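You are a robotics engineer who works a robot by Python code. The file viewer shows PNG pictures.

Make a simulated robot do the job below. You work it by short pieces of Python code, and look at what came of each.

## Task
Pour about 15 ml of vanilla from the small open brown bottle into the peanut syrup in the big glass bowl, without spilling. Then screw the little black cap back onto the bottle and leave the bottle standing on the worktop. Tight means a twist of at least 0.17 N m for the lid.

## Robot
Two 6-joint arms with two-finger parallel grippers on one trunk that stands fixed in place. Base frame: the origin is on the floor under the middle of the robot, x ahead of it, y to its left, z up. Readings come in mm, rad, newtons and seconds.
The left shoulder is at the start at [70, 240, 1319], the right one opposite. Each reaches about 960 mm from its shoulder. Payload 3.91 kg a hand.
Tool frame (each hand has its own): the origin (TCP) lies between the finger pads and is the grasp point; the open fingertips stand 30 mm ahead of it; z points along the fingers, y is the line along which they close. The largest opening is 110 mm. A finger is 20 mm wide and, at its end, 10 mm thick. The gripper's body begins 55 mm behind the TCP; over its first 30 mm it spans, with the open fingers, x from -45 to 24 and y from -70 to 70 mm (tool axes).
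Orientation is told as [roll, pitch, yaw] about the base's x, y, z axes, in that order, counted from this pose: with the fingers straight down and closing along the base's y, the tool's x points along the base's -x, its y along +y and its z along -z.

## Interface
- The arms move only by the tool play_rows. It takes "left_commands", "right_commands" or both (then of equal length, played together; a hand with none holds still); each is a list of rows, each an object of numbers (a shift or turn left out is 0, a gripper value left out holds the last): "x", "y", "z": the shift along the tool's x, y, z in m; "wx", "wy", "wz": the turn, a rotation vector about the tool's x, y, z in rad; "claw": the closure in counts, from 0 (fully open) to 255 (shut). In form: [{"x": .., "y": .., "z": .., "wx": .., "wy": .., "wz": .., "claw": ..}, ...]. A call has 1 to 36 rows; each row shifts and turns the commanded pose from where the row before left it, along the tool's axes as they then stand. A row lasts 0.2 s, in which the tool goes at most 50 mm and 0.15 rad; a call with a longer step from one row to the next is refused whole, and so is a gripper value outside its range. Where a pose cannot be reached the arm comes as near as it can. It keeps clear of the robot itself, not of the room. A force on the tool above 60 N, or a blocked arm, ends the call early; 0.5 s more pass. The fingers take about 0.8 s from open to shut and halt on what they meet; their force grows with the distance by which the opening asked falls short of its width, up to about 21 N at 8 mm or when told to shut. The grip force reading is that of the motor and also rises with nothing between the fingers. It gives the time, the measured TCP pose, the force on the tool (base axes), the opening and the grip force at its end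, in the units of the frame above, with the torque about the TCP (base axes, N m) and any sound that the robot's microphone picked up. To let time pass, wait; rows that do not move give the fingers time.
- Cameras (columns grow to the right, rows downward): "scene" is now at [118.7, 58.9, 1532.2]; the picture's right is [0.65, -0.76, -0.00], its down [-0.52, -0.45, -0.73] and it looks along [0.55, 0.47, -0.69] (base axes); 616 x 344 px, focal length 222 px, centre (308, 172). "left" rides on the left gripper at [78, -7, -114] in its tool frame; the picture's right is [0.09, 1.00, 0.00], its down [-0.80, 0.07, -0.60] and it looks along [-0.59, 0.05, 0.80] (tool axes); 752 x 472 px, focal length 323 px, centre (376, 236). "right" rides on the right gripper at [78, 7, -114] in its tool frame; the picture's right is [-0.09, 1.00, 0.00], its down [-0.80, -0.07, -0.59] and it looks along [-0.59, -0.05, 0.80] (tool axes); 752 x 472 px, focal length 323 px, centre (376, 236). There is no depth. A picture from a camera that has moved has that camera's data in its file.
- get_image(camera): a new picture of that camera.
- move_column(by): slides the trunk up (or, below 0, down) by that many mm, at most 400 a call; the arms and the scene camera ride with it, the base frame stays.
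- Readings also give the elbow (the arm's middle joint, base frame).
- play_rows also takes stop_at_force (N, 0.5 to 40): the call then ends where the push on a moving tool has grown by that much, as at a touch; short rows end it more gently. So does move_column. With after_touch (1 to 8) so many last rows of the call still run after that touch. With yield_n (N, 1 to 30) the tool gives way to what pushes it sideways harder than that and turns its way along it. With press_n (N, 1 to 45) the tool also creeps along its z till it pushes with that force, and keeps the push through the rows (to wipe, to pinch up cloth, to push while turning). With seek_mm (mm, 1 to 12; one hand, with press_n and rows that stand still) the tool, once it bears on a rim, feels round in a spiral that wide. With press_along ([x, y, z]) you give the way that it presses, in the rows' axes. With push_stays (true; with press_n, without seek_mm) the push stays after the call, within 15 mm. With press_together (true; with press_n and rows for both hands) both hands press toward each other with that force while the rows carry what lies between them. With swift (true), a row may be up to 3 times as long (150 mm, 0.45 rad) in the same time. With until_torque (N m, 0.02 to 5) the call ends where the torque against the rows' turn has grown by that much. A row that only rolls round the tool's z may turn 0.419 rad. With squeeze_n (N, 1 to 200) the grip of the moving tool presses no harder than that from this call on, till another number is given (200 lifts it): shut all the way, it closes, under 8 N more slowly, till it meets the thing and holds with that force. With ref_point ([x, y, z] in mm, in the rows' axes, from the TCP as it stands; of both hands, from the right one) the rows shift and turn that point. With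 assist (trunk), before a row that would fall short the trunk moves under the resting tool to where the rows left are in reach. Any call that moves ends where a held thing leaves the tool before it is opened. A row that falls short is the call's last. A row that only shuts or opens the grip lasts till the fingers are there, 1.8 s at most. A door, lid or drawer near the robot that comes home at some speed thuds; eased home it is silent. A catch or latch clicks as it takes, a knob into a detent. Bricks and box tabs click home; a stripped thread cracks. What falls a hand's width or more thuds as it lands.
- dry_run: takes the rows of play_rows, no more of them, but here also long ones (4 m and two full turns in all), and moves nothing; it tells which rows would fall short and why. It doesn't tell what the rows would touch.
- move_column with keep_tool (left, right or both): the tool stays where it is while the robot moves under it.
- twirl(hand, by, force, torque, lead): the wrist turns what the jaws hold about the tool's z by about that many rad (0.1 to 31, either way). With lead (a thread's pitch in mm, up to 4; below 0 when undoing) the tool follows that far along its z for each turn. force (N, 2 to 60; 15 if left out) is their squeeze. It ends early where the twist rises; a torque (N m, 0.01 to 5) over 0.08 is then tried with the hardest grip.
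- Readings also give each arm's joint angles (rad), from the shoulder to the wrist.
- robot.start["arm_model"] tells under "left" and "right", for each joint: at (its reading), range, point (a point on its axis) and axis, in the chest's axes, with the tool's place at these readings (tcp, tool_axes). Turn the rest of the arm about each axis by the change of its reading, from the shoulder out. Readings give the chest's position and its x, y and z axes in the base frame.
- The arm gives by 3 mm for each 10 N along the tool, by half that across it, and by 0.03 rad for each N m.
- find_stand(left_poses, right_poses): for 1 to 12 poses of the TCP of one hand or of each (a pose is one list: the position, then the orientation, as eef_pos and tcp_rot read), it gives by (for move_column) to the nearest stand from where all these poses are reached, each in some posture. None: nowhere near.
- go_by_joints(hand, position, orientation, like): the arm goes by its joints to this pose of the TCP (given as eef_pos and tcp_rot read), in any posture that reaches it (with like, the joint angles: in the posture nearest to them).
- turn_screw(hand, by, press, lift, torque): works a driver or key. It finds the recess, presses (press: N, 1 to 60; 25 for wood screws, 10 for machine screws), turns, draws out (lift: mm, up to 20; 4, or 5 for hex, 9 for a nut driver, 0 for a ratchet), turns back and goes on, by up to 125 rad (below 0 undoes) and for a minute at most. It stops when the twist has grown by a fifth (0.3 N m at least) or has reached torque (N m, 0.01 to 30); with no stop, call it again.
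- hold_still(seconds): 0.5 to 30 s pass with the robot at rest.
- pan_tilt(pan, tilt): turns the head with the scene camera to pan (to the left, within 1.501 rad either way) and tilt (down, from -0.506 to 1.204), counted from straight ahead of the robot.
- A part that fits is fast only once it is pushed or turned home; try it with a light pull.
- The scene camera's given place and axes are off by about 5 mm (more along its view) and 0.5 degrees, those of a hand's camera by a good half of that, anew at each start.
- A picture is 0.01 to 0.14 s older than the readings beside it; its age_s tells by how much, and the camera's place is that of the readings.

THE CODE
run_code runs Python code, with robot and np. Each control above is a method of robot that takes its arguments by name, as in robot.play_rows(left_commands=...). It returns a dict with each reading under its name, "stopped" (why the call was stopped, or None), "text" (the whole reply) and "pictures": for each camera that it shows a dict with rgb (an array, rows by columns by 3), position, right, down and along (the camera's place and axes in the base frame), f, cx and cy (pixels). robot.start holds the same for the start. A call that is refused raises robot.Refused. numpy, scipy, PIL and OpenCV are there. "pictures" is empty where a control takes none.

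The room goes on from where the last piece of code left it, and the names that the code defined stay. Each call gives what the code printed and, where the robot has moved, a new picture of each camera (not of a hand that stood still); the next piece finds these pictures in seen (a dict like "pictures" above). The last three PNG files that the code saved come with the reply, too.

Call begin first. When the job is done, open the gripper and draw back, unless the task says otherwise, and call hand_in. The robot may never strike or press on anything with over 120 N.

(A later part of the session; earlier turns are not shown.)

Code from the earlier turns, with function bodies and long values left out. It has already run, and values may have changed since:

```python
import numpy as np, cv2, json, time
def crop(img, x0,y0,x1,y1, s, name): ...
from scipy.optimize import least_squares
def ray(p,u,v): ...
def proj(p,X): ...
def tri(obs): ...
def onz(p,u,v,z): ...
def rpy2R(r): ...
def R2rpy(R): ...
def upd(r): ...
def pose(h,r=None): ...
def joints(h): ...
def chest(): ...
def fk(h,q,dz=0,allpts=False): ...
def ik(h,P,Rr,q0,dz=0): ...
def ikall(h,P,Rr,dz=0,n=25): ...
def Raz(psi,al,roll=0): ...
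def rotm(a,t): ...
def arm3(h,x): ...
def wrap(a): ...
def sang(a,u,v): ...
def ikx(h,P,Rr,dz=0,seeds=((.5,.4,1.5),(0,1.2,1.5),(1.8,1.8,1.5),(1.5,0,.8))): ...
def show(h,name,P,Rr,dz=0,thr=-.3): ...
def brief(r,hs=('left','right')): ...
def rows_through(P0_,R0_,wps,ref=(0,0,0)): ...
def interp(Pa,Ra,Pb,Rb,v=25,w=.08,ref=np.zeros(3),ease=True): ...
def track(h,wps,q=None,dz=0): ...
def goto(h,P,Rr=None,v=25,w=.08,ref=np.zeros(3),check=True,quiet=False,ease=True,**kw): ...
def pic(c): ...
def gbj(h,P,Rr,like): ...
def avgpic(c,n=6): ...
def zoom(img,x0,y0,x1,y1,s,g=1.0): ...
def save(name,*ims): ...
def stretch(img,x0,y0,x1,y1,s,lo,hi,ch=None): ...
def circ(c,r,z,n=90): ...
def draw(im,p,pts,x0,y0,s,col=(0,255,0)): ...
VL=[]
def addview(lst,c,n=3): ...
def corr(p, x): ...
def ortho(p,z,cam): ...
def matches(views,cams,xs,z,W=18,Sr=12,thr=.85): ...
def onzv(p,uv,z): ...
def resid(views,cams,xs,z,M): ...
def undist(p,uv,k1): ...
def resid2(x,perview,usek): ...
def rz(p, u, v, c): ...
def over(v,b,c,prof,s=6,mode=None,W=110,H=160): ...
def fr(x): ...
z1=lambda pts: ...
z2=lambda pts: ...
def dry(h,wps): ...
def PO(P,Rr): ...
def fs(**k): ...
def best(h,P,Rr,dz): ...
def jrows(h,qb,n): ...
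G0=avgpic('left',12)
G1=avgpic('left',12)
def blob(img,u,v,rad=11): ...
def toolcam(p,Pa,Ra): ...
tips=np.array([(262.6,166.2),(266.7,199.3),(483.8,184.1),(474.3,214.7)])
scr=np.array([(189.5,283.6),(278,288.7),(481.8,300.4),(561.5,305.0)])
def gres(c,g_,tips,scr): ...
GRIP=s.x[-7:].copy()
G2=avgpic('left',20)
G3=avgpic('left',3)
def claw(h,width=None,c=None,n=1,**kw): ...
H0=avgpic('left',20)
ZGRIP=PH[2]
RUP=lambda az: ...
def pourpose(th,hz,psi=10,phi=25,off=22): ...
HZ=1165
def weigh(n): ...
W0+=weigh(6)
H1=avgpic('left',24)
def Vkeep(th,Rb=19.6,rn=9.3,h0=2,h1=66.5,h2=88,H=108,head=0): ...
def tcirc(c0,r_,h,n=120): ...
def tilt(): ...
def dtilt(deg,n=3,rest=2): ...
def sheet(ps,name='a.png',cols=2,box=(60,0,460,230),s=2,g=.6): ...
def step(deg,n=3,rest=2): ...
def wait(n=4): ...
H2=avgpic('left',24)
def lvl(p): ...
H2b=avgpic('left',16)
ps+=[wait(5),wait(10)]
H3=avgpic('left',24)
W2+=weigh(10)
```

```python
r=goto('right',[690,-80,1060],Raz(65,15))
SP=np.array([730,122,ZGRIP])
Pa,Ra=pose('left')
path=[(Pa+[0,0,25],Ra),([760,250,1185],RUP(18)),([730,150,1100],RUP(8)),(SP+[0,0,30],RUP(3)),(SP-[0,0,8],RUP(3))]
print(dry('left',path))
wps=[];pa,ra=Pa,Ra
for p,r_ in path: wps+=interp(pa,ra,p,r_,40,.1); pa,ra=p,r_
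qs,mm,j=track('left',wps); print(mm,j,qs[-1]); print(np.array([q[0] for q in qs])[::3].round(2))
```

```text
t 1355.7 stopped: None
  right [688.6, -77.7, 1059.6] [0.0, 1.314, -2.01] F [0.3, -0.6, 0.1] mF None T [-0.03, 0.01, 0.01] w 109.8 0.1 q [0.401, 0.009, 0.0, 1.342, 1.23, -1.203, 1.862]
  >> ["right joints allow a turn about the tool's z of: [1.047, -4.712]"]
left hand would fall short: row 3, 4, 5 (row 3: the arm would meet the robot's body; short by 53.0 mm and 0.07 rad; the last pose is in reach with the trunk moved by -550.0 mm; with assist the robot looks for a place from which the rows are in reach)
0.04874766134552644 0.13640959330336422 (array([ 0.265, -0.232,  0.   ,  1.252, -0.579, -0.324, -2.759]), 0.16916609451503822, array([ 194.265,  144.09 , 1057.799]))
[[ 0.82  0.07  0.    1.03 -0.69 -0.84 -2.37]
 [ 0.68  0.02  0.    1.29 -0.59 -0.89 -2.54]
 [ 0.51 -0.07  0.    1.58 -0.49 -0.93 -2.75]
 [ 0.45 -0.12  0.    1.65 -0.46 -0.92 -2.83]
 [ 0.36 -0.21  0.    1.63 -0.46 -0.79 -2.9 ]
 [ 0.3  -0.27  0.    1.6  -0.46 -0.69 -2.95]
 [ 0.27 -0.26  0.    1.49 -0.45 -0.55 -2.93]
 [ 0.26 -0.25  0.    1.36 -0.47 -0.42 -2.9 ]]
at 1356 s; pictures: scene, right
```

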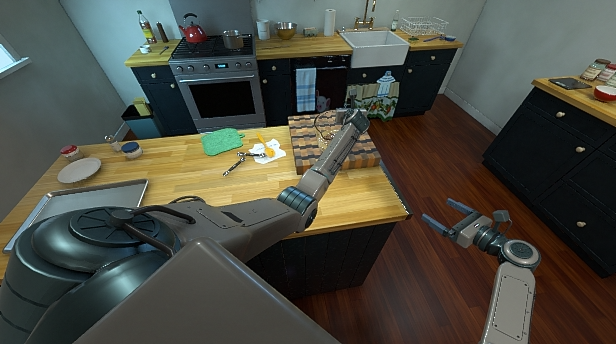

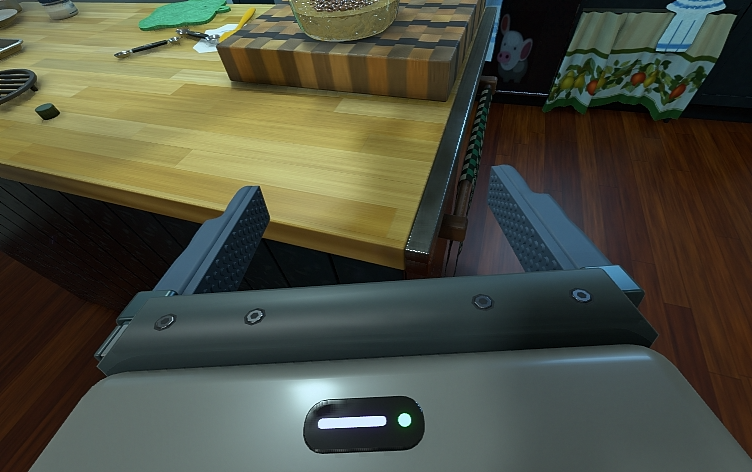

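```python
def ok(h,wps):
    d=dry(h,wps); return 'ok' if 'every row' in d else d[d.find('short by'):][:22]
for xb,yb in [(730,150),(760,140),(780,130),(780,150),(800,130),(760,165),(800,150)]:
    out=[]
    for az in (0,3):
        out.append(ok('left',[(Pa+[0,0,25],Ra),([780,280,1185],RUP(20)),([xb,230,1060],RUP(12)),([xb,yb,ZGRIP+25],RUP(az)),([xb,yb,ZGRIP-5],RUP(az))]))
    ro=[]
    for az,al in ((55,15),(62,15),(70,15),(62,22)):
        uu=np.array([np.cos(np.radians(az)),np.sin(np.radians(az)),0])
        ro.append(ok('right',[(np.array([xb,yb,975])-uu*70,Raz(az,al)),(np.array([xb,yb,965])-uu*8,Raz(az,al))]))
    print(xb,yb,out,ro)
```

```text
730 150 ['ok', 'ok'] ['short by 62.0 mm and 0', 'short by 32.0 mm and 0', 'ok', 'short by 41.0 mm and 0']
760 140 ['ok', 'ok'] ['short by 33.0 mm and 0', 'ok', 'short by 12.0 mm and 0', 'ok']
780 130 ['ok', 'ok'] ['ok', 'short by 6.0 mm and 0.', 'short by 37.0 mm and 0', 'ok']
780 150 ['ok', 'ok'] ['short by 14.0 mm and 0', 'short by 12.0 mm and 0', 'short by 44.0 mm and 0', 'ok']
800 130 ['ok', 'ok'] ['short by 10.0 mm and 0', 'short by 29.0 mm and 0', 'short by 5.0 mm and 0.', 'short by 19.0 mm and 0']
760 165 ['ok', 'ok'] ['short by 63.0 mm and 0', 'ok', 'short by 23.0 mm and 0', 'short by 24.0 mm and 0']
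800 150 ['ok', 'ok'] ['short by 18.0 mm and 0', 'short by 36.0 mm and 0', 'short by 8.0 mm and 0.', 'short by 27.0 mm and 0']
at 1356 s; pictures: scene
```

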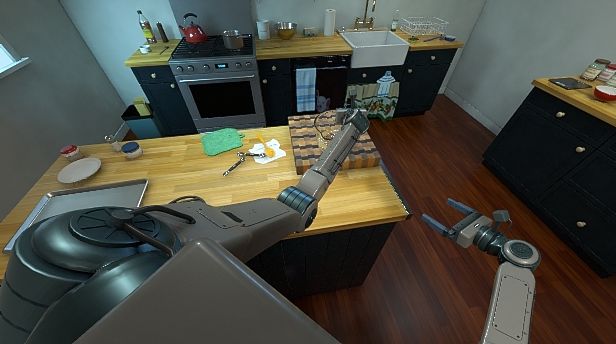

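```python
for xb,yb in [(750,125),(755,132),(760,125),(745,135)]:
    out=[]
    for az in (0,):
        out.append(ok('left',[(Pa+[0,0,25],Ra),([780,280,1185],RUP(20)),([xb,230,1060],RUP(12)),([xb,yb,ZGRIP+25],RUP(az)),([xb,yb,ZGRIP-5],RUP(az))]))
    ro=[]
    for az,al in ((55,13),(60,13),(65,13),(70,13)):
        uu=np.array([np.cos(np.radians(az)),np.sin(np.radians(az)),0])
        ro.append(ok('right',[(np.array([xb,yb,975])-uu*70,Raz(az,al)),(np.array([xb,yb,962])-uu*8,Raz(az,al))]))
    print(xb,yb,out,ro, best('right',np.array([xb,yb,962])-np.array([.42,.9,0])*10,Raz(65,13),0).round(2), best('left',[xb,yb,ZGRIP],RUP(0),0).round(2))
```

```text
750 125 ['short by 5.0 mm and 0.'] ['short by 24.0 mm and 0', 'ok', 'ok', 'ok'] [ 0.74 -0.26  0.    0.43  1.39 -0.85  1.26] [ 0.31 -0.2   0.    1.21 -0.39 -0.32 -2.93]
755 132 ['ok'] ['short by 28.0 mm and 0', 'ok', 'ok', 'short by 9.0 mm and 0.'] [ 0.8  -0.26  0.    0.31  1.45 -0.83  1.19] [ 0.33 -0.19  0.    1.2  -0.37 -0.32 -2.94]
760 125 ['ok'] ['short by 13.0 mm and 0', 'ok', 'ok', 'short by 12.0 mm and 0'] [ 0.83 -0.25  0.    0.25  1.49 -0.84  1.15] [ 0.34 -0.2   0.    1.18 -0.4  -0.31 -2.91]
745 135 ['ok'] ['short by 38.0 mm and 0', 'short by 4.0 mm and 0.', 'ok', 'ok'] [ 0.72 -0.27  0.    0.45  1.38 -0.84  1.27] [ 0.3  -0.19  0.    1.24 -0.34 -0.33 -2.97]
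at 1356 s; pictures: scene
```

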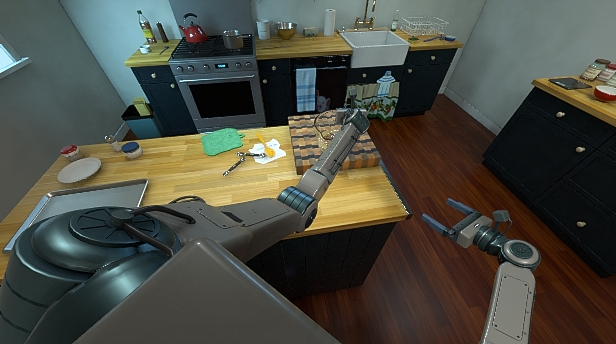

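```python
SP=np.array([755,133,ZGRIP])
r=goto('left',Pa+[0,0,25],Ra,v=10,quiet=True)
r=goto('left',[780,275,1185],RUP(20),v=18,quiet=True)
r=goto('left',[755,215,1060],RUP(10),v=18,quiet=True)
r=goto('left',SP+[0,0,22],RUP(1),v=12)
print(tilt()); Rq=pic('right')
```

```text
t 1367.1 stopped: None
  left [753.4, 131.6, 983.4] [0.01, 1.226, -3.124] F [0.2, 1.3, -0.9] mF None T [-0.02, 0.01, -0.01] w 40.2 19.0 q [0.311, -0.206, 0.0, 1.278, -0.368, -0.37, -2.955]
  >> ["left joints allow a turn about the tool's z of: [0.0, -5.934]"]
(np.float64(0.23651203831350928), array([ 752.15 ,  131.75 , 1040.466]))
at 1367 s; pictures: scene, left
```

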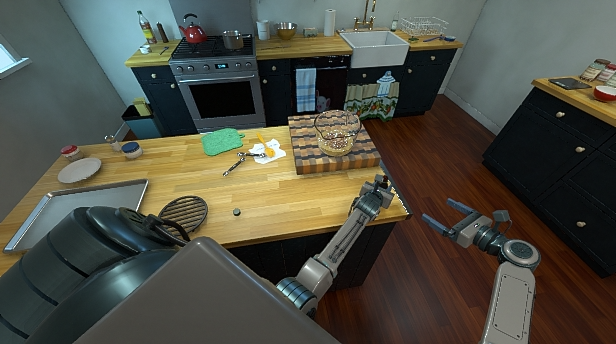

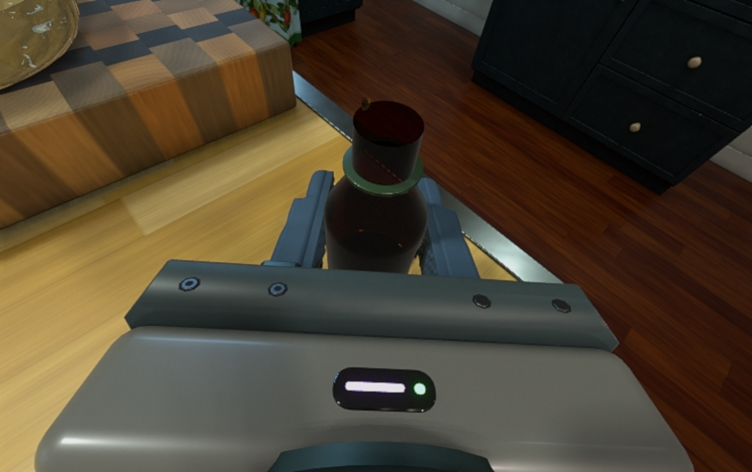

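```python
Pa,Ra=pose('left')
r=goto('left',[754,133,ZGRIP+6],RUP(1),v=4,quiet=True,stop_at_force=3)
Pa,Ra=pose('left')
r=goto('left',Pa-[0,0,14],Ra,v=.7,ease=False,stop_at_force=2.5)
r=upd(robot.hold_still(seconds=2)); brief(r,('left',))
Rq=avgpic('right',3); save('a.png',zoom(Rq['rgb'],150,0,500,280,3,.8))
```

```text
t 1372.0 stopped: stopped in row 13 (left hand): the force on the tool changed by as much as was asked; the commanded pose now lies on the row's line, as far along as the tool got
  left [754.4, 132.6, 965.1] [0.012, 1.226, -3.124] F [0.0, 0.7, 1.0] mF None T [0.01, 0.01, 0.0] w 40.2 19.0 q [0.318, -0.195, 0.0, 1.215, -0.408, -0.318, -2.901]
  >> ["left joints allow a turn about the tool's z of: [0.175, -5.934]", "stopped in row 13 (left hand): the force on the tool changed by as much as was asked; the commanded pose now lies on the row's line, as far along as the tool got"]
t 1374.0 stopped: None
  left [754.4, 132.6, 965.1] [0.01, 1.228, -3.124] F [-0.8, -1.3, 1.9] mF [-0.07, -0.39, 1.72] T [0.0, 0.01, 0.03] w 40.2 19.5 q [0.318, -0.195, 0.0, 1.215, -0.408, -0.318, -2.899]
at 1374 s; pictures: scene, left, a.png
```

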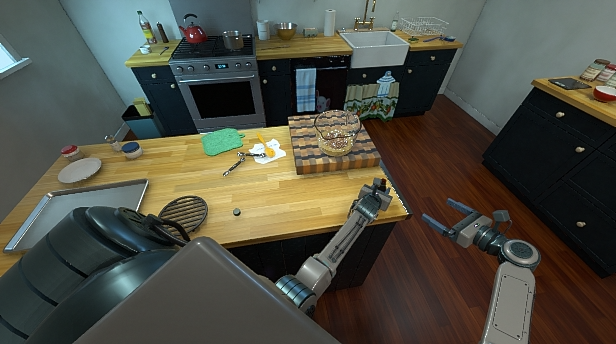

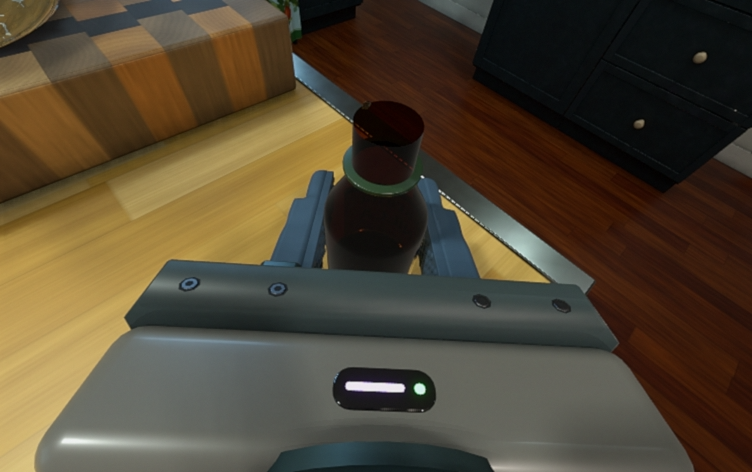

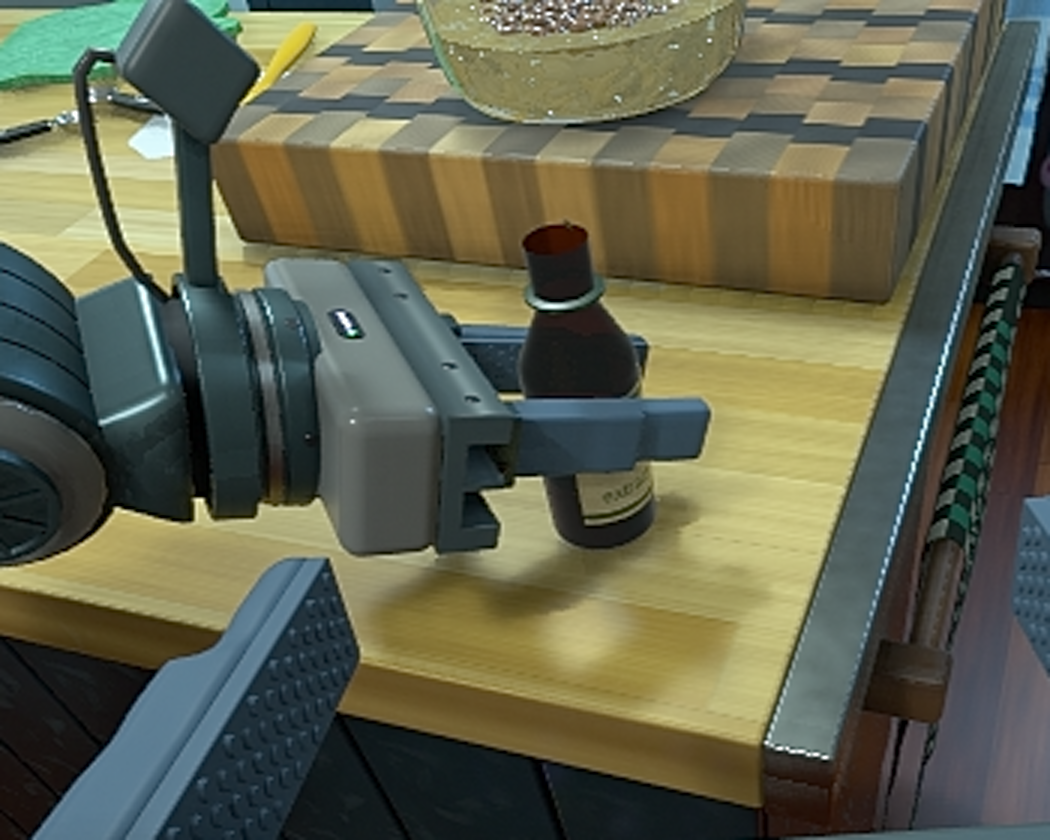

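```python
Pa,Ra=pose('left'); SPOT=Pa.copy()
print(dry('left',[(Pa+[0,5,50],RUP(2)),(Pa+[-5,15,110],RUP(5)),([700,260,1130],RUP(18))]))
r=claw('left',48,n=2)
r=claw('left',c=0,n=2)
```

```text
left hand would fall short: row 2 (row 2: the arm would meet the robot's body; short by 61.0 mm and 0.07 rad; another posture of the arm reaches the last pose; with assist the robot looks for a place from which the rows are in reach)
t 1375.2 stopped: None
  left [756.2, 133.4, 964.7] [0.008, 1.226, -3.116] F [-0.9, 0.7, -0.2] mF [-0.33, 0.22, 0.8] T [-0.01, 0.01, 0.0] w 48.2 0.2 q [0.319, -0.199, 0.0, 1.211, -0.445, -0.319, -2.866]
  >> ["left joints allow a turn about the tool's z of: [0.175, -5.934]"]
t 1376.8 stopped: None
  left [755.8, 133.2, 964.7] [0.006, 1.224, -3.119] F [0.0, -0.1, 0.2] mF [0.08, -0.02, -0.02] T [0.01, 0.01, 0.02] w 110.1 0.0 q [0.318, -0.201, 0.0, 1.213, -0.445, -0.321, -2.868]
  >> ["left joints allow a turn about the tool's z of: [0.175, -5.934]"]
at 1377 s; pictures: scene, left
```

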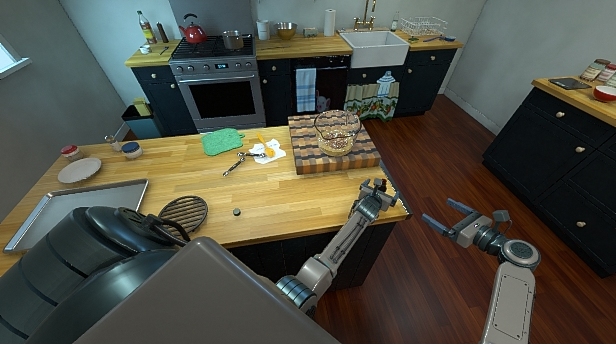

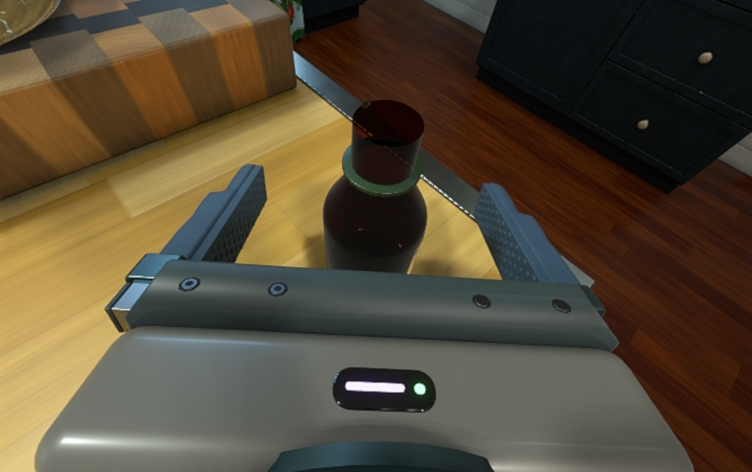

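```python
Pa,Ra=pose('left')
path=[(Pa+[0,10,35],Raz(3,24)),(Pa+[0,20,70],Raz(6,30)),(Pa+[0,26,105],Raz(9,36)),(np.array([720,250,1120.]),Raz(20,36))]
wps=[];pa,ra=Pa,Ra
for p,r_ in path: wps+=interp(pa,ra,p,r_,12 if p[2]<1100 else 25,.06,ease=False); pa,ra=p,r_
qs,mm,j=track('left',wps); print(mm,j); print(np.array([q[0] for q in qs]).round(2))
d=robot.dry_run(left_commands=rows_through(Pa,Ra,wps))['text']; print(d)
if 'every row' in d:
    r=upd(robot.play_rows(left_commands=rows_through(Pa,Ra,wps))); brief(r,('left',))
```

```text
0.0636392920915565 0.07549786867679709
[[ 0.33 -0.2   0.    1.22 -0.42 -0.37 -2.88]
 [ 0.33 -0.2   0.    1.26 -0.41 -0.41 -2.9 ]
 [ 0.33 -0.2   0.    1.28 -0.39 -0.46 -2.92]
 [ 0.34 -0.2   0.    1.31 -0.38 -0.51 -2.93]
 [ 0.35 -0.2   0.    1.34 -0.38 -0.57 -2.93]
 [ 0.35 -0.21  0.    1.36 -0.38 -0.63 -2.94]
 [ 0.37 -0.21  0.    1.38 -0.38 -0.69 -2.94]
 [ 0.38 -0.21  0.    1.4  -0.38 -0.75 -2.94]
 [ 0.39 -0.21  0.    1.43 -0.38 -0.82 -2.94]
 [ 0.41 -0.22  0.    1.45 -0.38 -0.9  -2.93]
 [ 0.43 -0.22  0.    1.46 -0.39 -0.97 -2.93]
 [ 0.43 -0.2   0.    1.51 -0.39 -1.01 -2.91]
 [ 0.42 -0.18  0.    1.55 -0.4  -1.06 -2.89]
 [ 0.42 -0.16  0.    1.6  -0.4  -1.1  -2.87]
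 [ 0.41 -0.13  0.    1.63 -0.4  -1.14 -2.85]
 [ 0.41 -0.1   0.    1.67 -0.4  -1.18 -2.82]]
left hand would fall short: row 9, 10, 11 (row 9: the arm would meet the robot's body; short by 11.0 mm and 0.035 rad; another posture of the arm reaches the last pose; with assist the robot looks for a place from which the rows are in reach)
at 1377 s; pictures: scene
```

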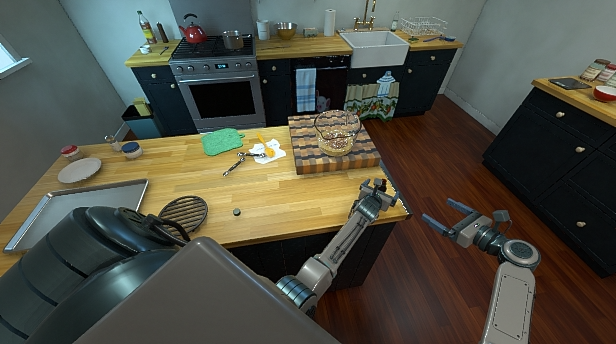

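```python
def run_path(h,path,v=20,w=.06,verbose=False,**kw):
    Pa,Ra=pose(h); wps=[];pa,ra=Pa,Ra
    for p,r_ in path: wps+=interp(pa,ra,p,r_,v,w,ease=False); pa,ra=np.array(p,float),r_
    qs,mm,j=track(h,wps); print('margin',round(mm,2),'jump',round(j,2),len(wps))
    if verbose and qs: print(np.array([q[0] for q in qs]).round(2))
    rows=rows_through(Pa,Ra,wps); d=robot.dry_run(**{h+'_commands':rows})['text']; print(d)
    if 'every row' in d and j<.5:
        r=upd(robot.play_rows(**{h+'_commands':rows},**kw)); brief(r,(h,)); return r
r=run_path('left',[(Pa+[0,8,35],Raz(-1,24,-6)),(Pa+[0,14,70],Raz(-3,29,-12)),(Pa+[0,18,105],Raz(-4,34,-17)),(np.array([730,230,1110.]),Raz(10,34,-10))],v=12,verbose=True)
```

```text
margin 0.02 jump 0.1 17
[[ 0.33 -0.19  0.    1.24 -0.35 -0.38 -2.92]
 [ 0.33 -0.19  0.    1.28 -0.28 -0.44 -2.96]
 [ 0.34 -0.18  0.    1.32 -0.22 -0.51 -2.98]
 [ 0.34 -0.18  0.    1.36 -0.19 -0.58 -2.98]
 [ 0.36 -0.18  0.    1.39 -0.15 -0.65 -2.98]
 [ 0.37 -0.17  0.    1.42 -0.13 -0.72 -2.97]
 [ 0.38 -0.17  0.    1.44 -0.12 -0.79 -2.95]
 [ 0.4  -0.17  0.    1.47 -0.11 -0.86 -2.93]
 [ 0.42 -0.17  0.    1.49 -0.1  -0.93 -2.91]
 [ 0.41 -0.16  0.    1.51 -0.12 -0.95 -2.89]
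 [ 0.41 -0.15  0.    1.53 -0.14 -0.97 -2.88]
 [ 0.4  -0.14  0.    1.56 -0.16 -0.99 -2.86]
 [ 0.4  -0.13  0.    1.58 -0.18 -1.   -2.85]
 [ 0.4  -0.12  0.    1.6  -0.2  -1.02 -2.84]
 [ 0.4  -0.11  0.    1.62 -0.21 -1.04 -2.82]
 [ 0.4  -0.1   0.    1.64 -0.23 -1.06 -2.81]
 [ 0.39 -0.09  0.    1.65 -0.25 -1.08 -2.8 ]]
every row is in reach
t 1380.9 stopped: None
  left [729.7, 230.4, 1110.6] [0.253, 0.952, -2.664] F [0.0, 0.0, 0.4] mF None T [0.02, -0.03, -0.01] w 110.1 0.1 q [0.387, -0.093, 0.0, 1.674, -0.246, -1.093, -2.806]
  >> ["left joints allow a turn about the tool's z of: [0.175, -5.76]"]
at 1381 s; pictures: scene, left
```

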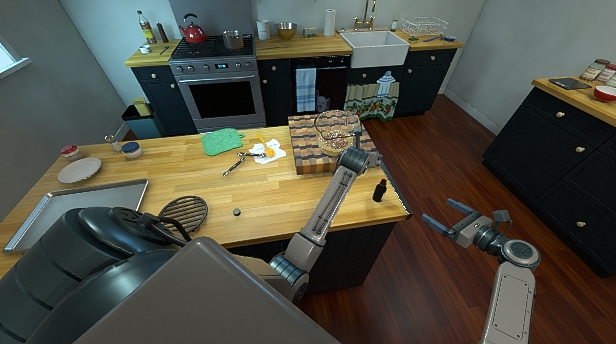

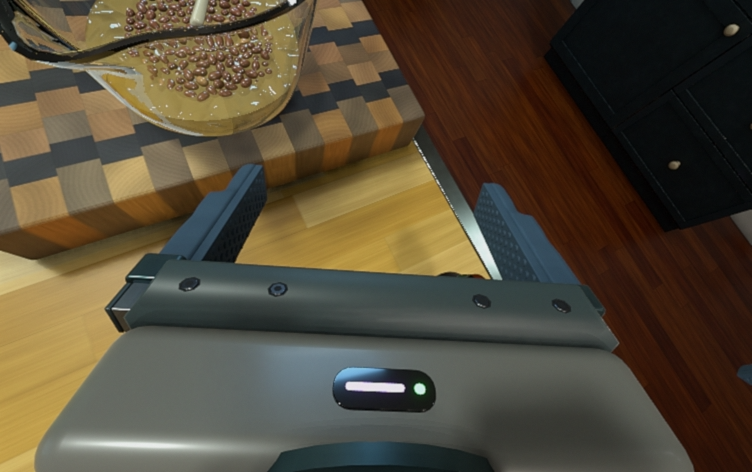

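```python
r=goto('left',[560,380,1150],Raz(30,34),quiet=True)
u63=np.array([np.cos(np.radians(63)),np.sin(np.radians(63)),0]); RR=Raz(63,13)
BS=np.array([754.5,132.8,962])
r=goto('right',BS-u63*90+[0,0,25],RR,v=18)
upd(robot.hold_still(seconds=1)); Q1=avgpic('right',8); Q1['P'],Q1['R']=pose('right')
save('a.png',np.vstack([np.hstack([zoom(Q1['rgb'],u-20,v-20,u+20,v+20,7,.6) for u,v in [(165,322),(255,317),(483,302),(581,296)]]),
   np.hstack([zoom(Q1['rgb'],u-20,v-20,u+20,v+20,7,.6) for u,v in [(259,186),(270,218),(493,166),(487,200)]])]))
save('b.png',zoom(Q1['rgb'],290,40,460,260,4,.6))
```

```text
t 1387.5 stopped: None
  right [713.8, 51.9, 986.1] [-0.011, 1.343, -2.048] F [0.4, 0.1, 0.0] mF None T [0.03, -0.03, 0.05] w 109.8 0.1 q [0.483, -0.199, 0.0, 0.965, 1.196, -0.983, 1.587]
  >> ["right joints allow a turn about the tool's z of: [1.396, -4.538]"]
at 1388 s; pictures: scene, right, left, a.png, b.png
```

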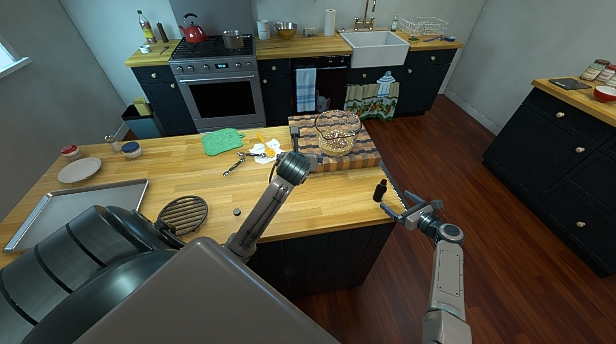

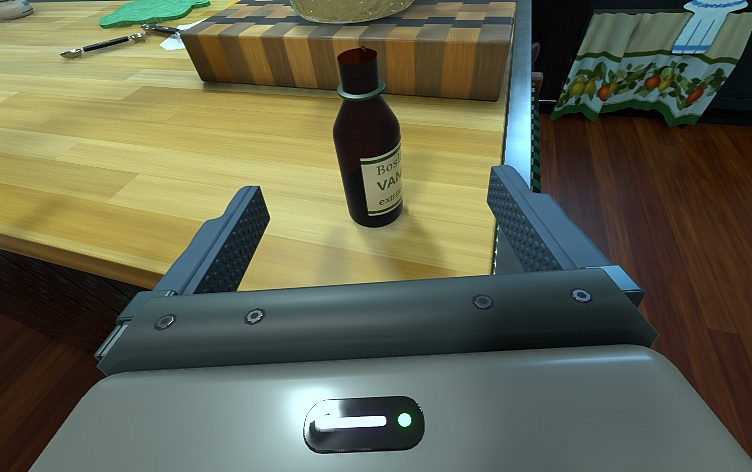

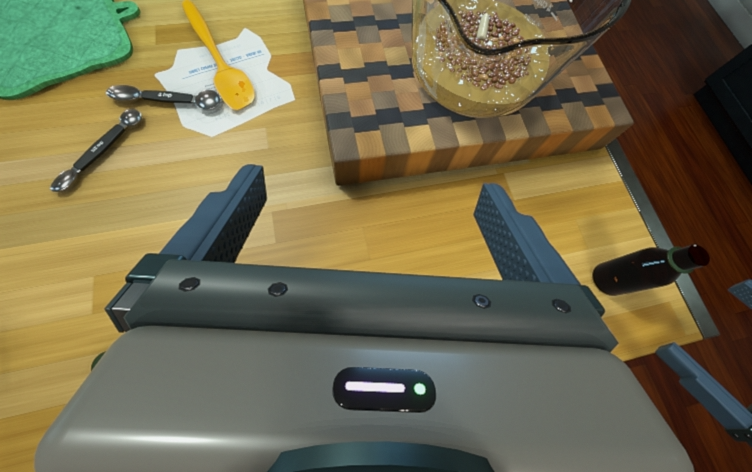

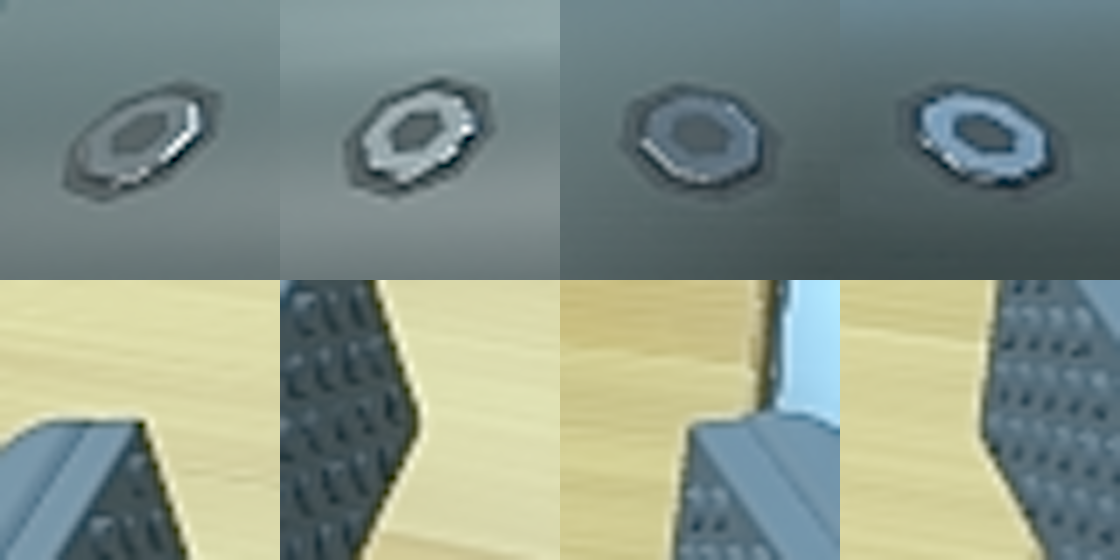

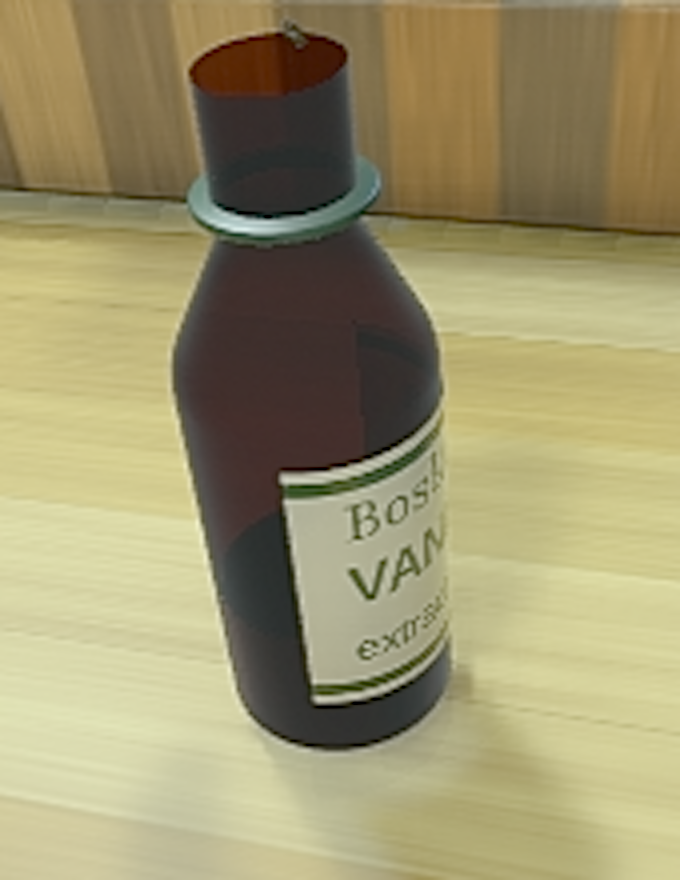

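```python
tipsR=np.array([(259.3,186.1),(269.9,218.6),(491.6,166.8),(487.2,202.0)]); scrR=np.array([(165.1,320.9),(254.6,315.7),(482.9,300.9),(581.7,294.9)])
def nomcam(h):
    sg=1 if h=='left' else -1
    src=[v for v in VL+[G0,G1,G2,G3,H0,H1,H2,H3]] if h=='left' else [Q1]
    tcs=[toolcam(v,v['P'],v['R']) for v in src]
    q=dict(tcs[0]); q.pop('rgb')
    for k in ('position','right','down','along'): q[k]=np.mean([t[k] for t in tcs],0)
    return q
NL=nomcam('left'); print({k:NL[k] for k in ('position','right','down','along')})
NR=dict(NL); NR['position']=NL['position']*[1,-1,1]; NR['right']=NL['right']*[-1,1,-1]; NR['down']=NL['down']*[1,-1,1]; NR['along']=NL['along']*[1,-1,1]
print(toolcam(Q1,Q1['P'],Q1['R'])['position'])
def fj(x):
    g_=x[12:]
    return np.r_[gres(corr(NL,x[:6]),g_,tips,scr),gres(corr(NR,x[6:12]),g_,tipsR,scrR)[:16],(g_[2]-30)/.7,x[:3]/3,x[3:6]/.006,x[6:9]/3,x[9:12]/.006,(x[3:5]-[-.0065,.004])/.002]
s=least_squares(fj,np.r_[np.zeros(12),GRIP],x_scale=np.r_[1,1,1,.003,.003,.003,1,1,1,.003,.003,.003,np.ones(7)])
print(s.x[:6]*[1,1,1,1e3,1e3,1e3],s.x[6:12]*[1,1,1,1e3,1e3,1e3],s.x[12:]); print(fj(s.x).round(1))
XS={'left':s.x[:6],'right':s.x[6:12]}; TCL,TCR=corr(NL,XS['left']),corr(NR,XS['right'])
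def wcam(h,p):
    t=TCL if h=='left' else TCR; q=dict(p); q['position']=p['P']+p['R']@t['position']
    for k in ('right','down','along'): q[k]=p['R']@t[k]
    return q
q1=wcam('right',Q1)
for z in (1022,1025): print(onz(q1,290+269/4,40+64/4,z))
im=zoom(Q1['rgb'],290,40,460,260,4,.6).copy()
for r_,z in [(10.2,1024),(20.5,982.5),(20.5,916)]: draw(im,q1,circ(BS,r_,z),290,40,4)
save('a.png',im)
```

```text
{'position': array([  79.281,   -6.653, -112.726]), 'right': array([ 0.088,  0.996, -0.   ]), 'down': array([-0.801,  0.071, -0.594]), 'along': array([-0.592,  0.053,  0.804])}
[  78.257    7.099 -114.623]
[-0.041  0.822 -3.607 -6.064  4.197  2.316] [0.098 0.093 4.626 3.289 4.127 2.539] [  9.306  55.043  29.986  22.875 -62.037  24.819  45.26 ]
[-0.   0.3  0.5  0.4  0.2 -0.7 -0.9 -0.1  0.1 -0.2 -0.2 -0.2 -0.   0.2  0.2  0.3 -0.5  0.1 -0.   0.2 -0.6  0.2  0.3 -0.   0.7  0.4  0.  -0.6 -0.1  0.5  0.2
 -0.9  0.1  0.5 -0.2 -0.1 -0.  -0.   0.3 -1.2 -1.   0.7  0.4  0.   0.   1.5  0.5  0.7  0.4  0.2  0.1]
[ 748.797  130.367 1022.   ]
[ 745.536  122.74  1025.   ]
at 1388 s; pictures: a.png
```

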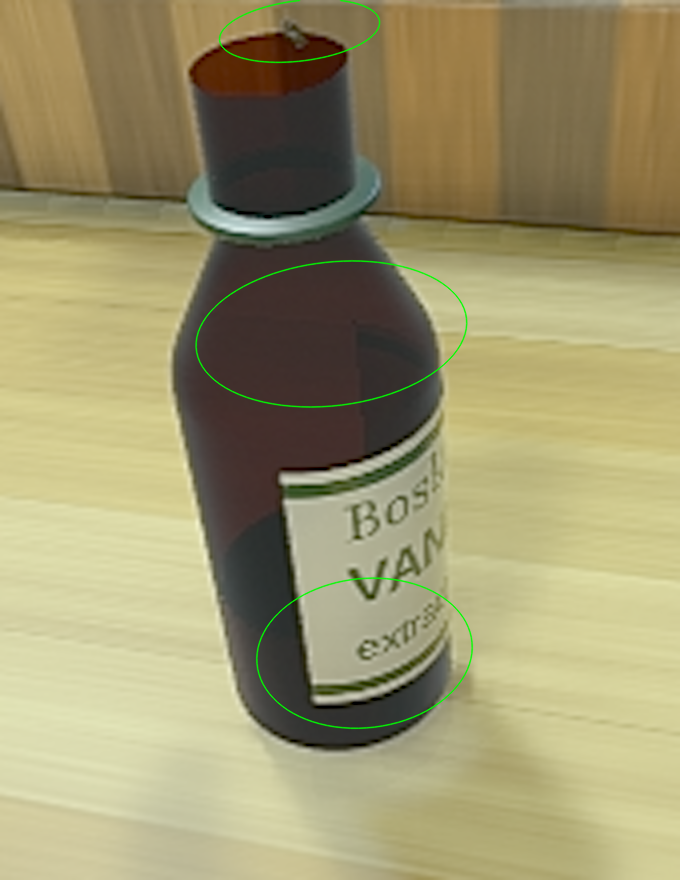

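```python
BSR=np.array([751,135.2,961])
r=goto('right',BSR-u63*50+[0,0,5],RR,v=10,quiet=True,stop_at_force=4)
r=goto('right',BSR-u63*10,RR,v=6,stop_at_force=4)
upd(robot.hold_still(seconds=1)); Q2=avgpic('right',6); Q2['P'],Q2['R']=pose('right'); q2=wcam('right',Q2)
im=zoom(Q2['rgb'],270,20,480,290,4,.6).copy()
for r_,z in [(10.2,1020),(20.5,978.5)]: draw(im,q2,circ(BSR,r_,z),270,20,4)
save('a.png',im)
```

```text
t 1393.5 stopped: None
  right [745.4, 124.6, 958.8] [0.009, 1.341, -2.035] F [0.7, 0.4, -0.2] mF None T [-0.01, -0.01, 0.0] w 109.8 0.0 q [0.709, -0.272, 0.0, 0.469, 1.381, -0.81, 1.278]
  >> ["right joints allow a turn about the tool's z of: [1.745, -4.189]"]
at 1394 s; pictures: scene, right, a.png
```

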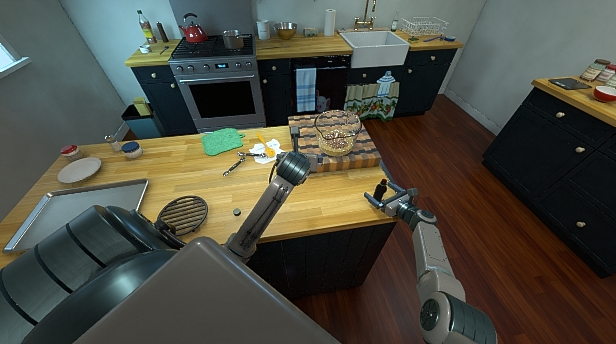

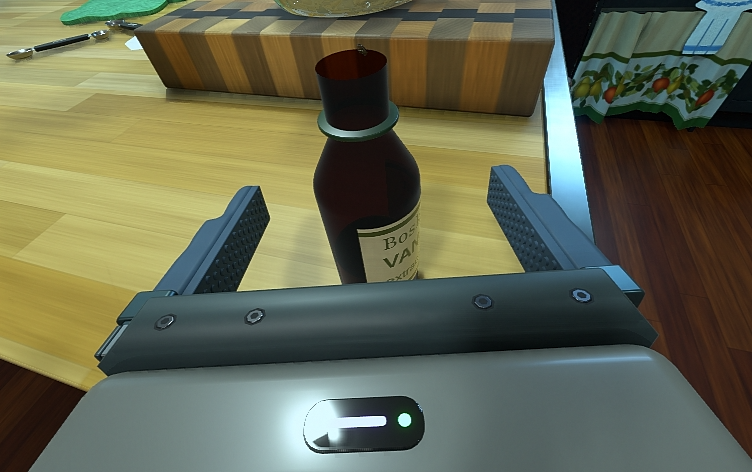

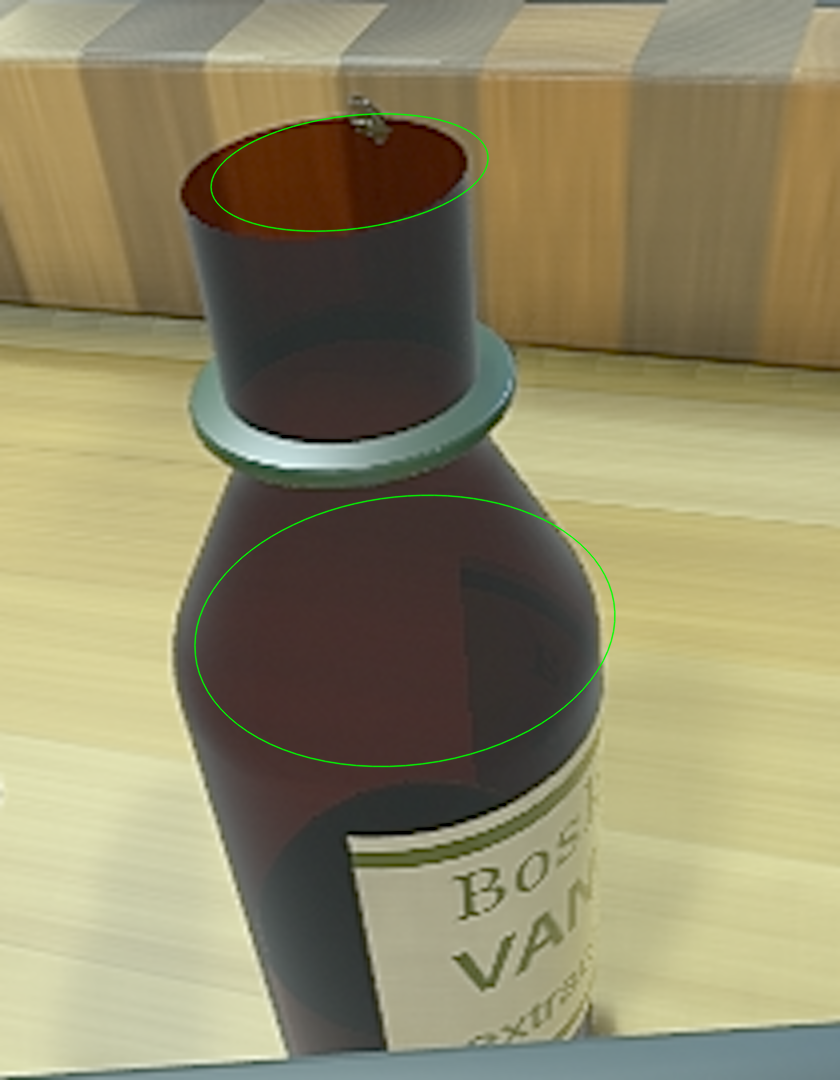

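```python
o,d=ray(TCR,270+324/4,20+179/4); t=93.5/(d@TCR['along']); print('mouth in right tool',o+t*d)
r=upd(robot.play_rows(right_commands=[dict(y=-0.001),dict(y=-0.0008),{},{}])); brief(r,('right',))
r=claw('right',50)
p=pic('right'); save('a.png',zoom(p['rgb'],270,20,480,290,3,.6))
```

```text
mouth in right tool [61.769 -1.59  -4.298]
t 1395.3 stopped: None
  right [743.8, 126.5, 960.0] [0.008, 1.341, -2.036] F [-0.4, 1.1, -0.8] mF [0.39, 0.15, 0.1] T [-0.01, 0.03, 0.0] w 109.8 0.1 q [0.702, -0.274, 0.0, 0.482, 1.374, -0.81, 1.285]
  >> ["right joints allow a turn about the tool's z of: [1.745, -4.189]"]
t 1396.9 stopped: None
  right [745.6, 125.8, 959.5] [0.002, 1.337, -2.041] F [-0.1, 0.0, -0.4] mF [0.03, -0.09, -0.05] T [0.02, 0.02, 0.02] w 50.7 0.0 q [0.7, -0.276, 0.0, 0.489, 1.365, -0.81, 1.293]
  >> ["right joints allow a turn about the tool's z of: [1.745, -4.189]"]
at 1397 s; pictures: scene, right, a.png
```

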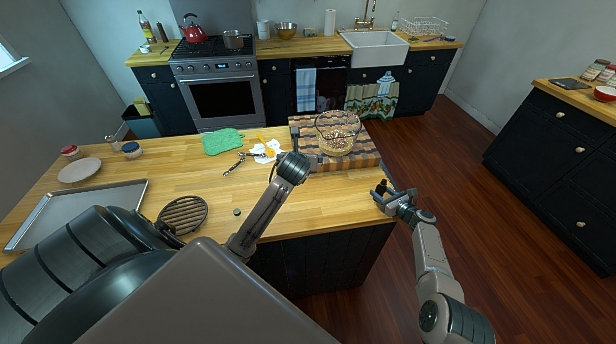

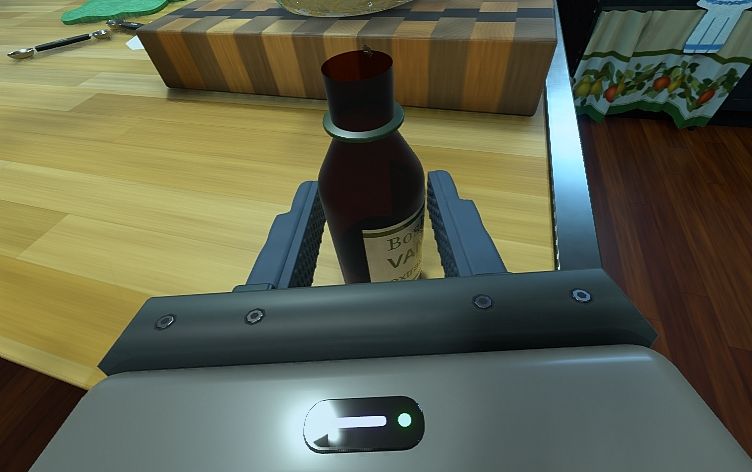

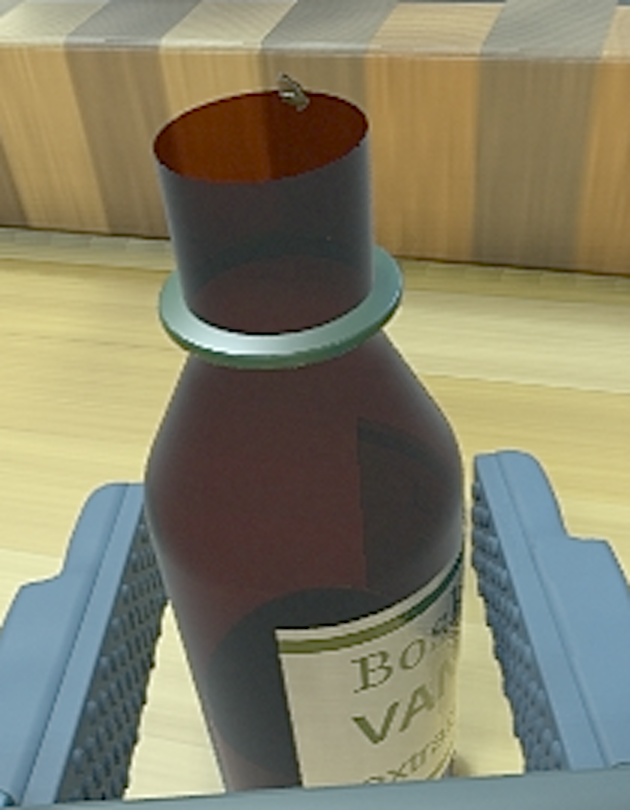

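```python
r=claw('right',c=255,n=3,squeeze_n=6)
r=claw('right',c=255,n=6,squeeze_n=200)
Q3=avgpic('right',6); Q3['P'],Q3['R']=pose('right')
g=wcam('left',G2); print('cap',onz(g,287,242,929), onz(wcam('left',G1),328,261,929))
for az in (45,90,135,180,225):
    show('left','cap az%d'%az,np.array([372,548,950.]),Raz(az,90),thr=0)
for az in (90,135,180,225,270):
    show('left','screw az%d'%az,np.array([755,133,1046.]),Raz(az,90),thr=0)
```

```text
t 1398.9 stopped: None
  right [744.9, 125.5, 959.8] [0.004, 1.338, -2.038] F [-0.3, -0.1, 0.9] mF [0.02, -0.1, 0.16] T [0.01, -0.03, 0.01] w 40.5 6.0 q [0.696, -0.274, 0.0, 0.492, 1.365, -0.81, 1.295]
  >> ["right joints allow a turn about the tool's z of: [1.745, -4.189]"]
t 1400.4 stopped: None
  right [745.0, 125.6, 959.8] [0.002, 1.338, -2.042] F [1.6, -0.3, 0.0] mF [0.06, -0.02, 0.55] T [0.05, 0.02, -0.02] w 40.0 20.8 q [0.696, -0.274, 0.0, 0.492, 1.363, -0.81, 1.297]
  >> ["right joints allow a turn about the tool's z of: [1.745, -4.189]"]
cap [368.157 549.786 929.   ] [366.003 550.646 929.   ]
left cap az45 0 
     [-0.31  1.01  0.    1.76 -2.17  1.36  0.94] 0.64 [  24.  587. 1225.]
     [-0.31  1.01  0.    1.76  0.97 -1.36 -2.2 ] 0.64 [  24.  587. 1225.]
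left cap az90 0 
     [-0.31  1.01  0.    1.76 -2.17  1.36  1.73] 0.64 [  24.  587. 1225.]
     [-0.31  1.01  0.    1.76  0.97 -1.36 -1.41] 0.64 [  24.  587. 1225.]
left cap az135 0 
     [-0.31  1.01  0.    1.76  0.97 -1.36 -0.63] 0.64 [  24.  587. 1225.]
     [-0.31  1.01  0.    1.76 -2.17  1.36  2.52] 0.49 [  24.  587. 1225.]
left cap az180 0 
     [-0.31  1.01  0.    1.75  0.97 -1.36  0.16] 0.64 [  24.  587. 1225.]
     [-0.31  1.01  0.    1.75 -2.17  1.36 -2.98] 0.02 [  24.  587. 1225.]
left cap az225 0 
     [-0.31  1.01  0.    1.76 -2.17  1.36 -2.2 ] 0.64 [  24.  587. 1225.]
     [-0.31  1.01  0.    1.76  0.97 -1.36  0.94] 0.64 [  24.  587. 1225.]
left screw az90 0 
     [ 0.89 -0.16  0.    0.83 -0.1  -1.73 -1.46] 0.24 [ 399.  174. 1200.]
left screw az135 0 
     [ 0.89 -0.16  0.    0.83 -0.1  -1.73 -0.68] 0.24 [ 399.  174. 1200.]
left screw az180 0 
     [ 0.89 -0.16  0.    0.83 -0.1  -1.73  0.11] 0.24 [ 399.  174. 1200.]
left screw az225 0 
     [ 0.89 -0.16  0.    0.83 -0.1  -1.73  0.89] 0.24 [ 399.  174. 1199.]
left screw az270 0 
     [ 0.89 -0.16  0.    0.83 -0.1  -1.73  1.68] 0.24 [ 399.  174. 1199.]
at 1400 s; pictures: scene, right
```

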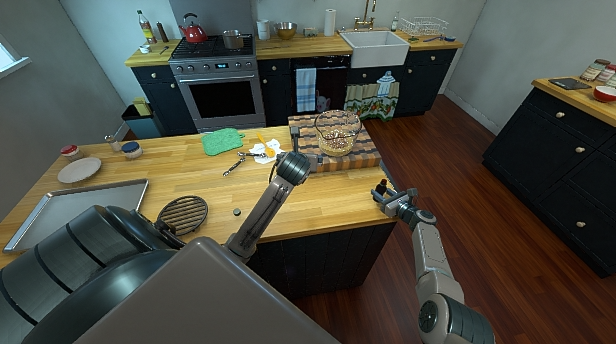

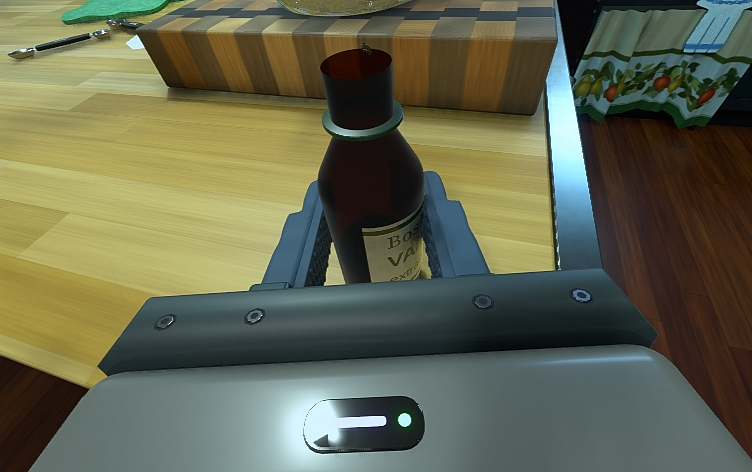

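```python
r=run_path('left',[(np.array([500,440,1080.]),Raz(60,65)),(np.array([430,500,1020.]),Raz(85,85)),(np.array([372,545,995.]),Raz(90,90))],v=20,w=.08)
upd(robot.hold_still(seconds=1)); C1=avgpic('left',6); C1['P'],C1['R']=pose('left')
save('a.png',zoom(C1['rgb'],310,150,440,280,7,.7))
```

```text
margin 0.07 jump 0.12 21
every row is in reach
t 1405.2 stopped: None
  left [374.0, 545.9, 992.7] [0.001, 0.009, -1.568] F [0.3, 1.0, 0.9] mF None T [0.02, 0.0, 0.02] w 110.1 0.0 q [-0.37, 1.173, 0.0, 1.855, 1.079, -1.323, -1.295]
  >> ["left joints allow a turn about the tool's z of: [1.571, -4.189]"]
at 1406 s; pictures: scene, left, a.png
```

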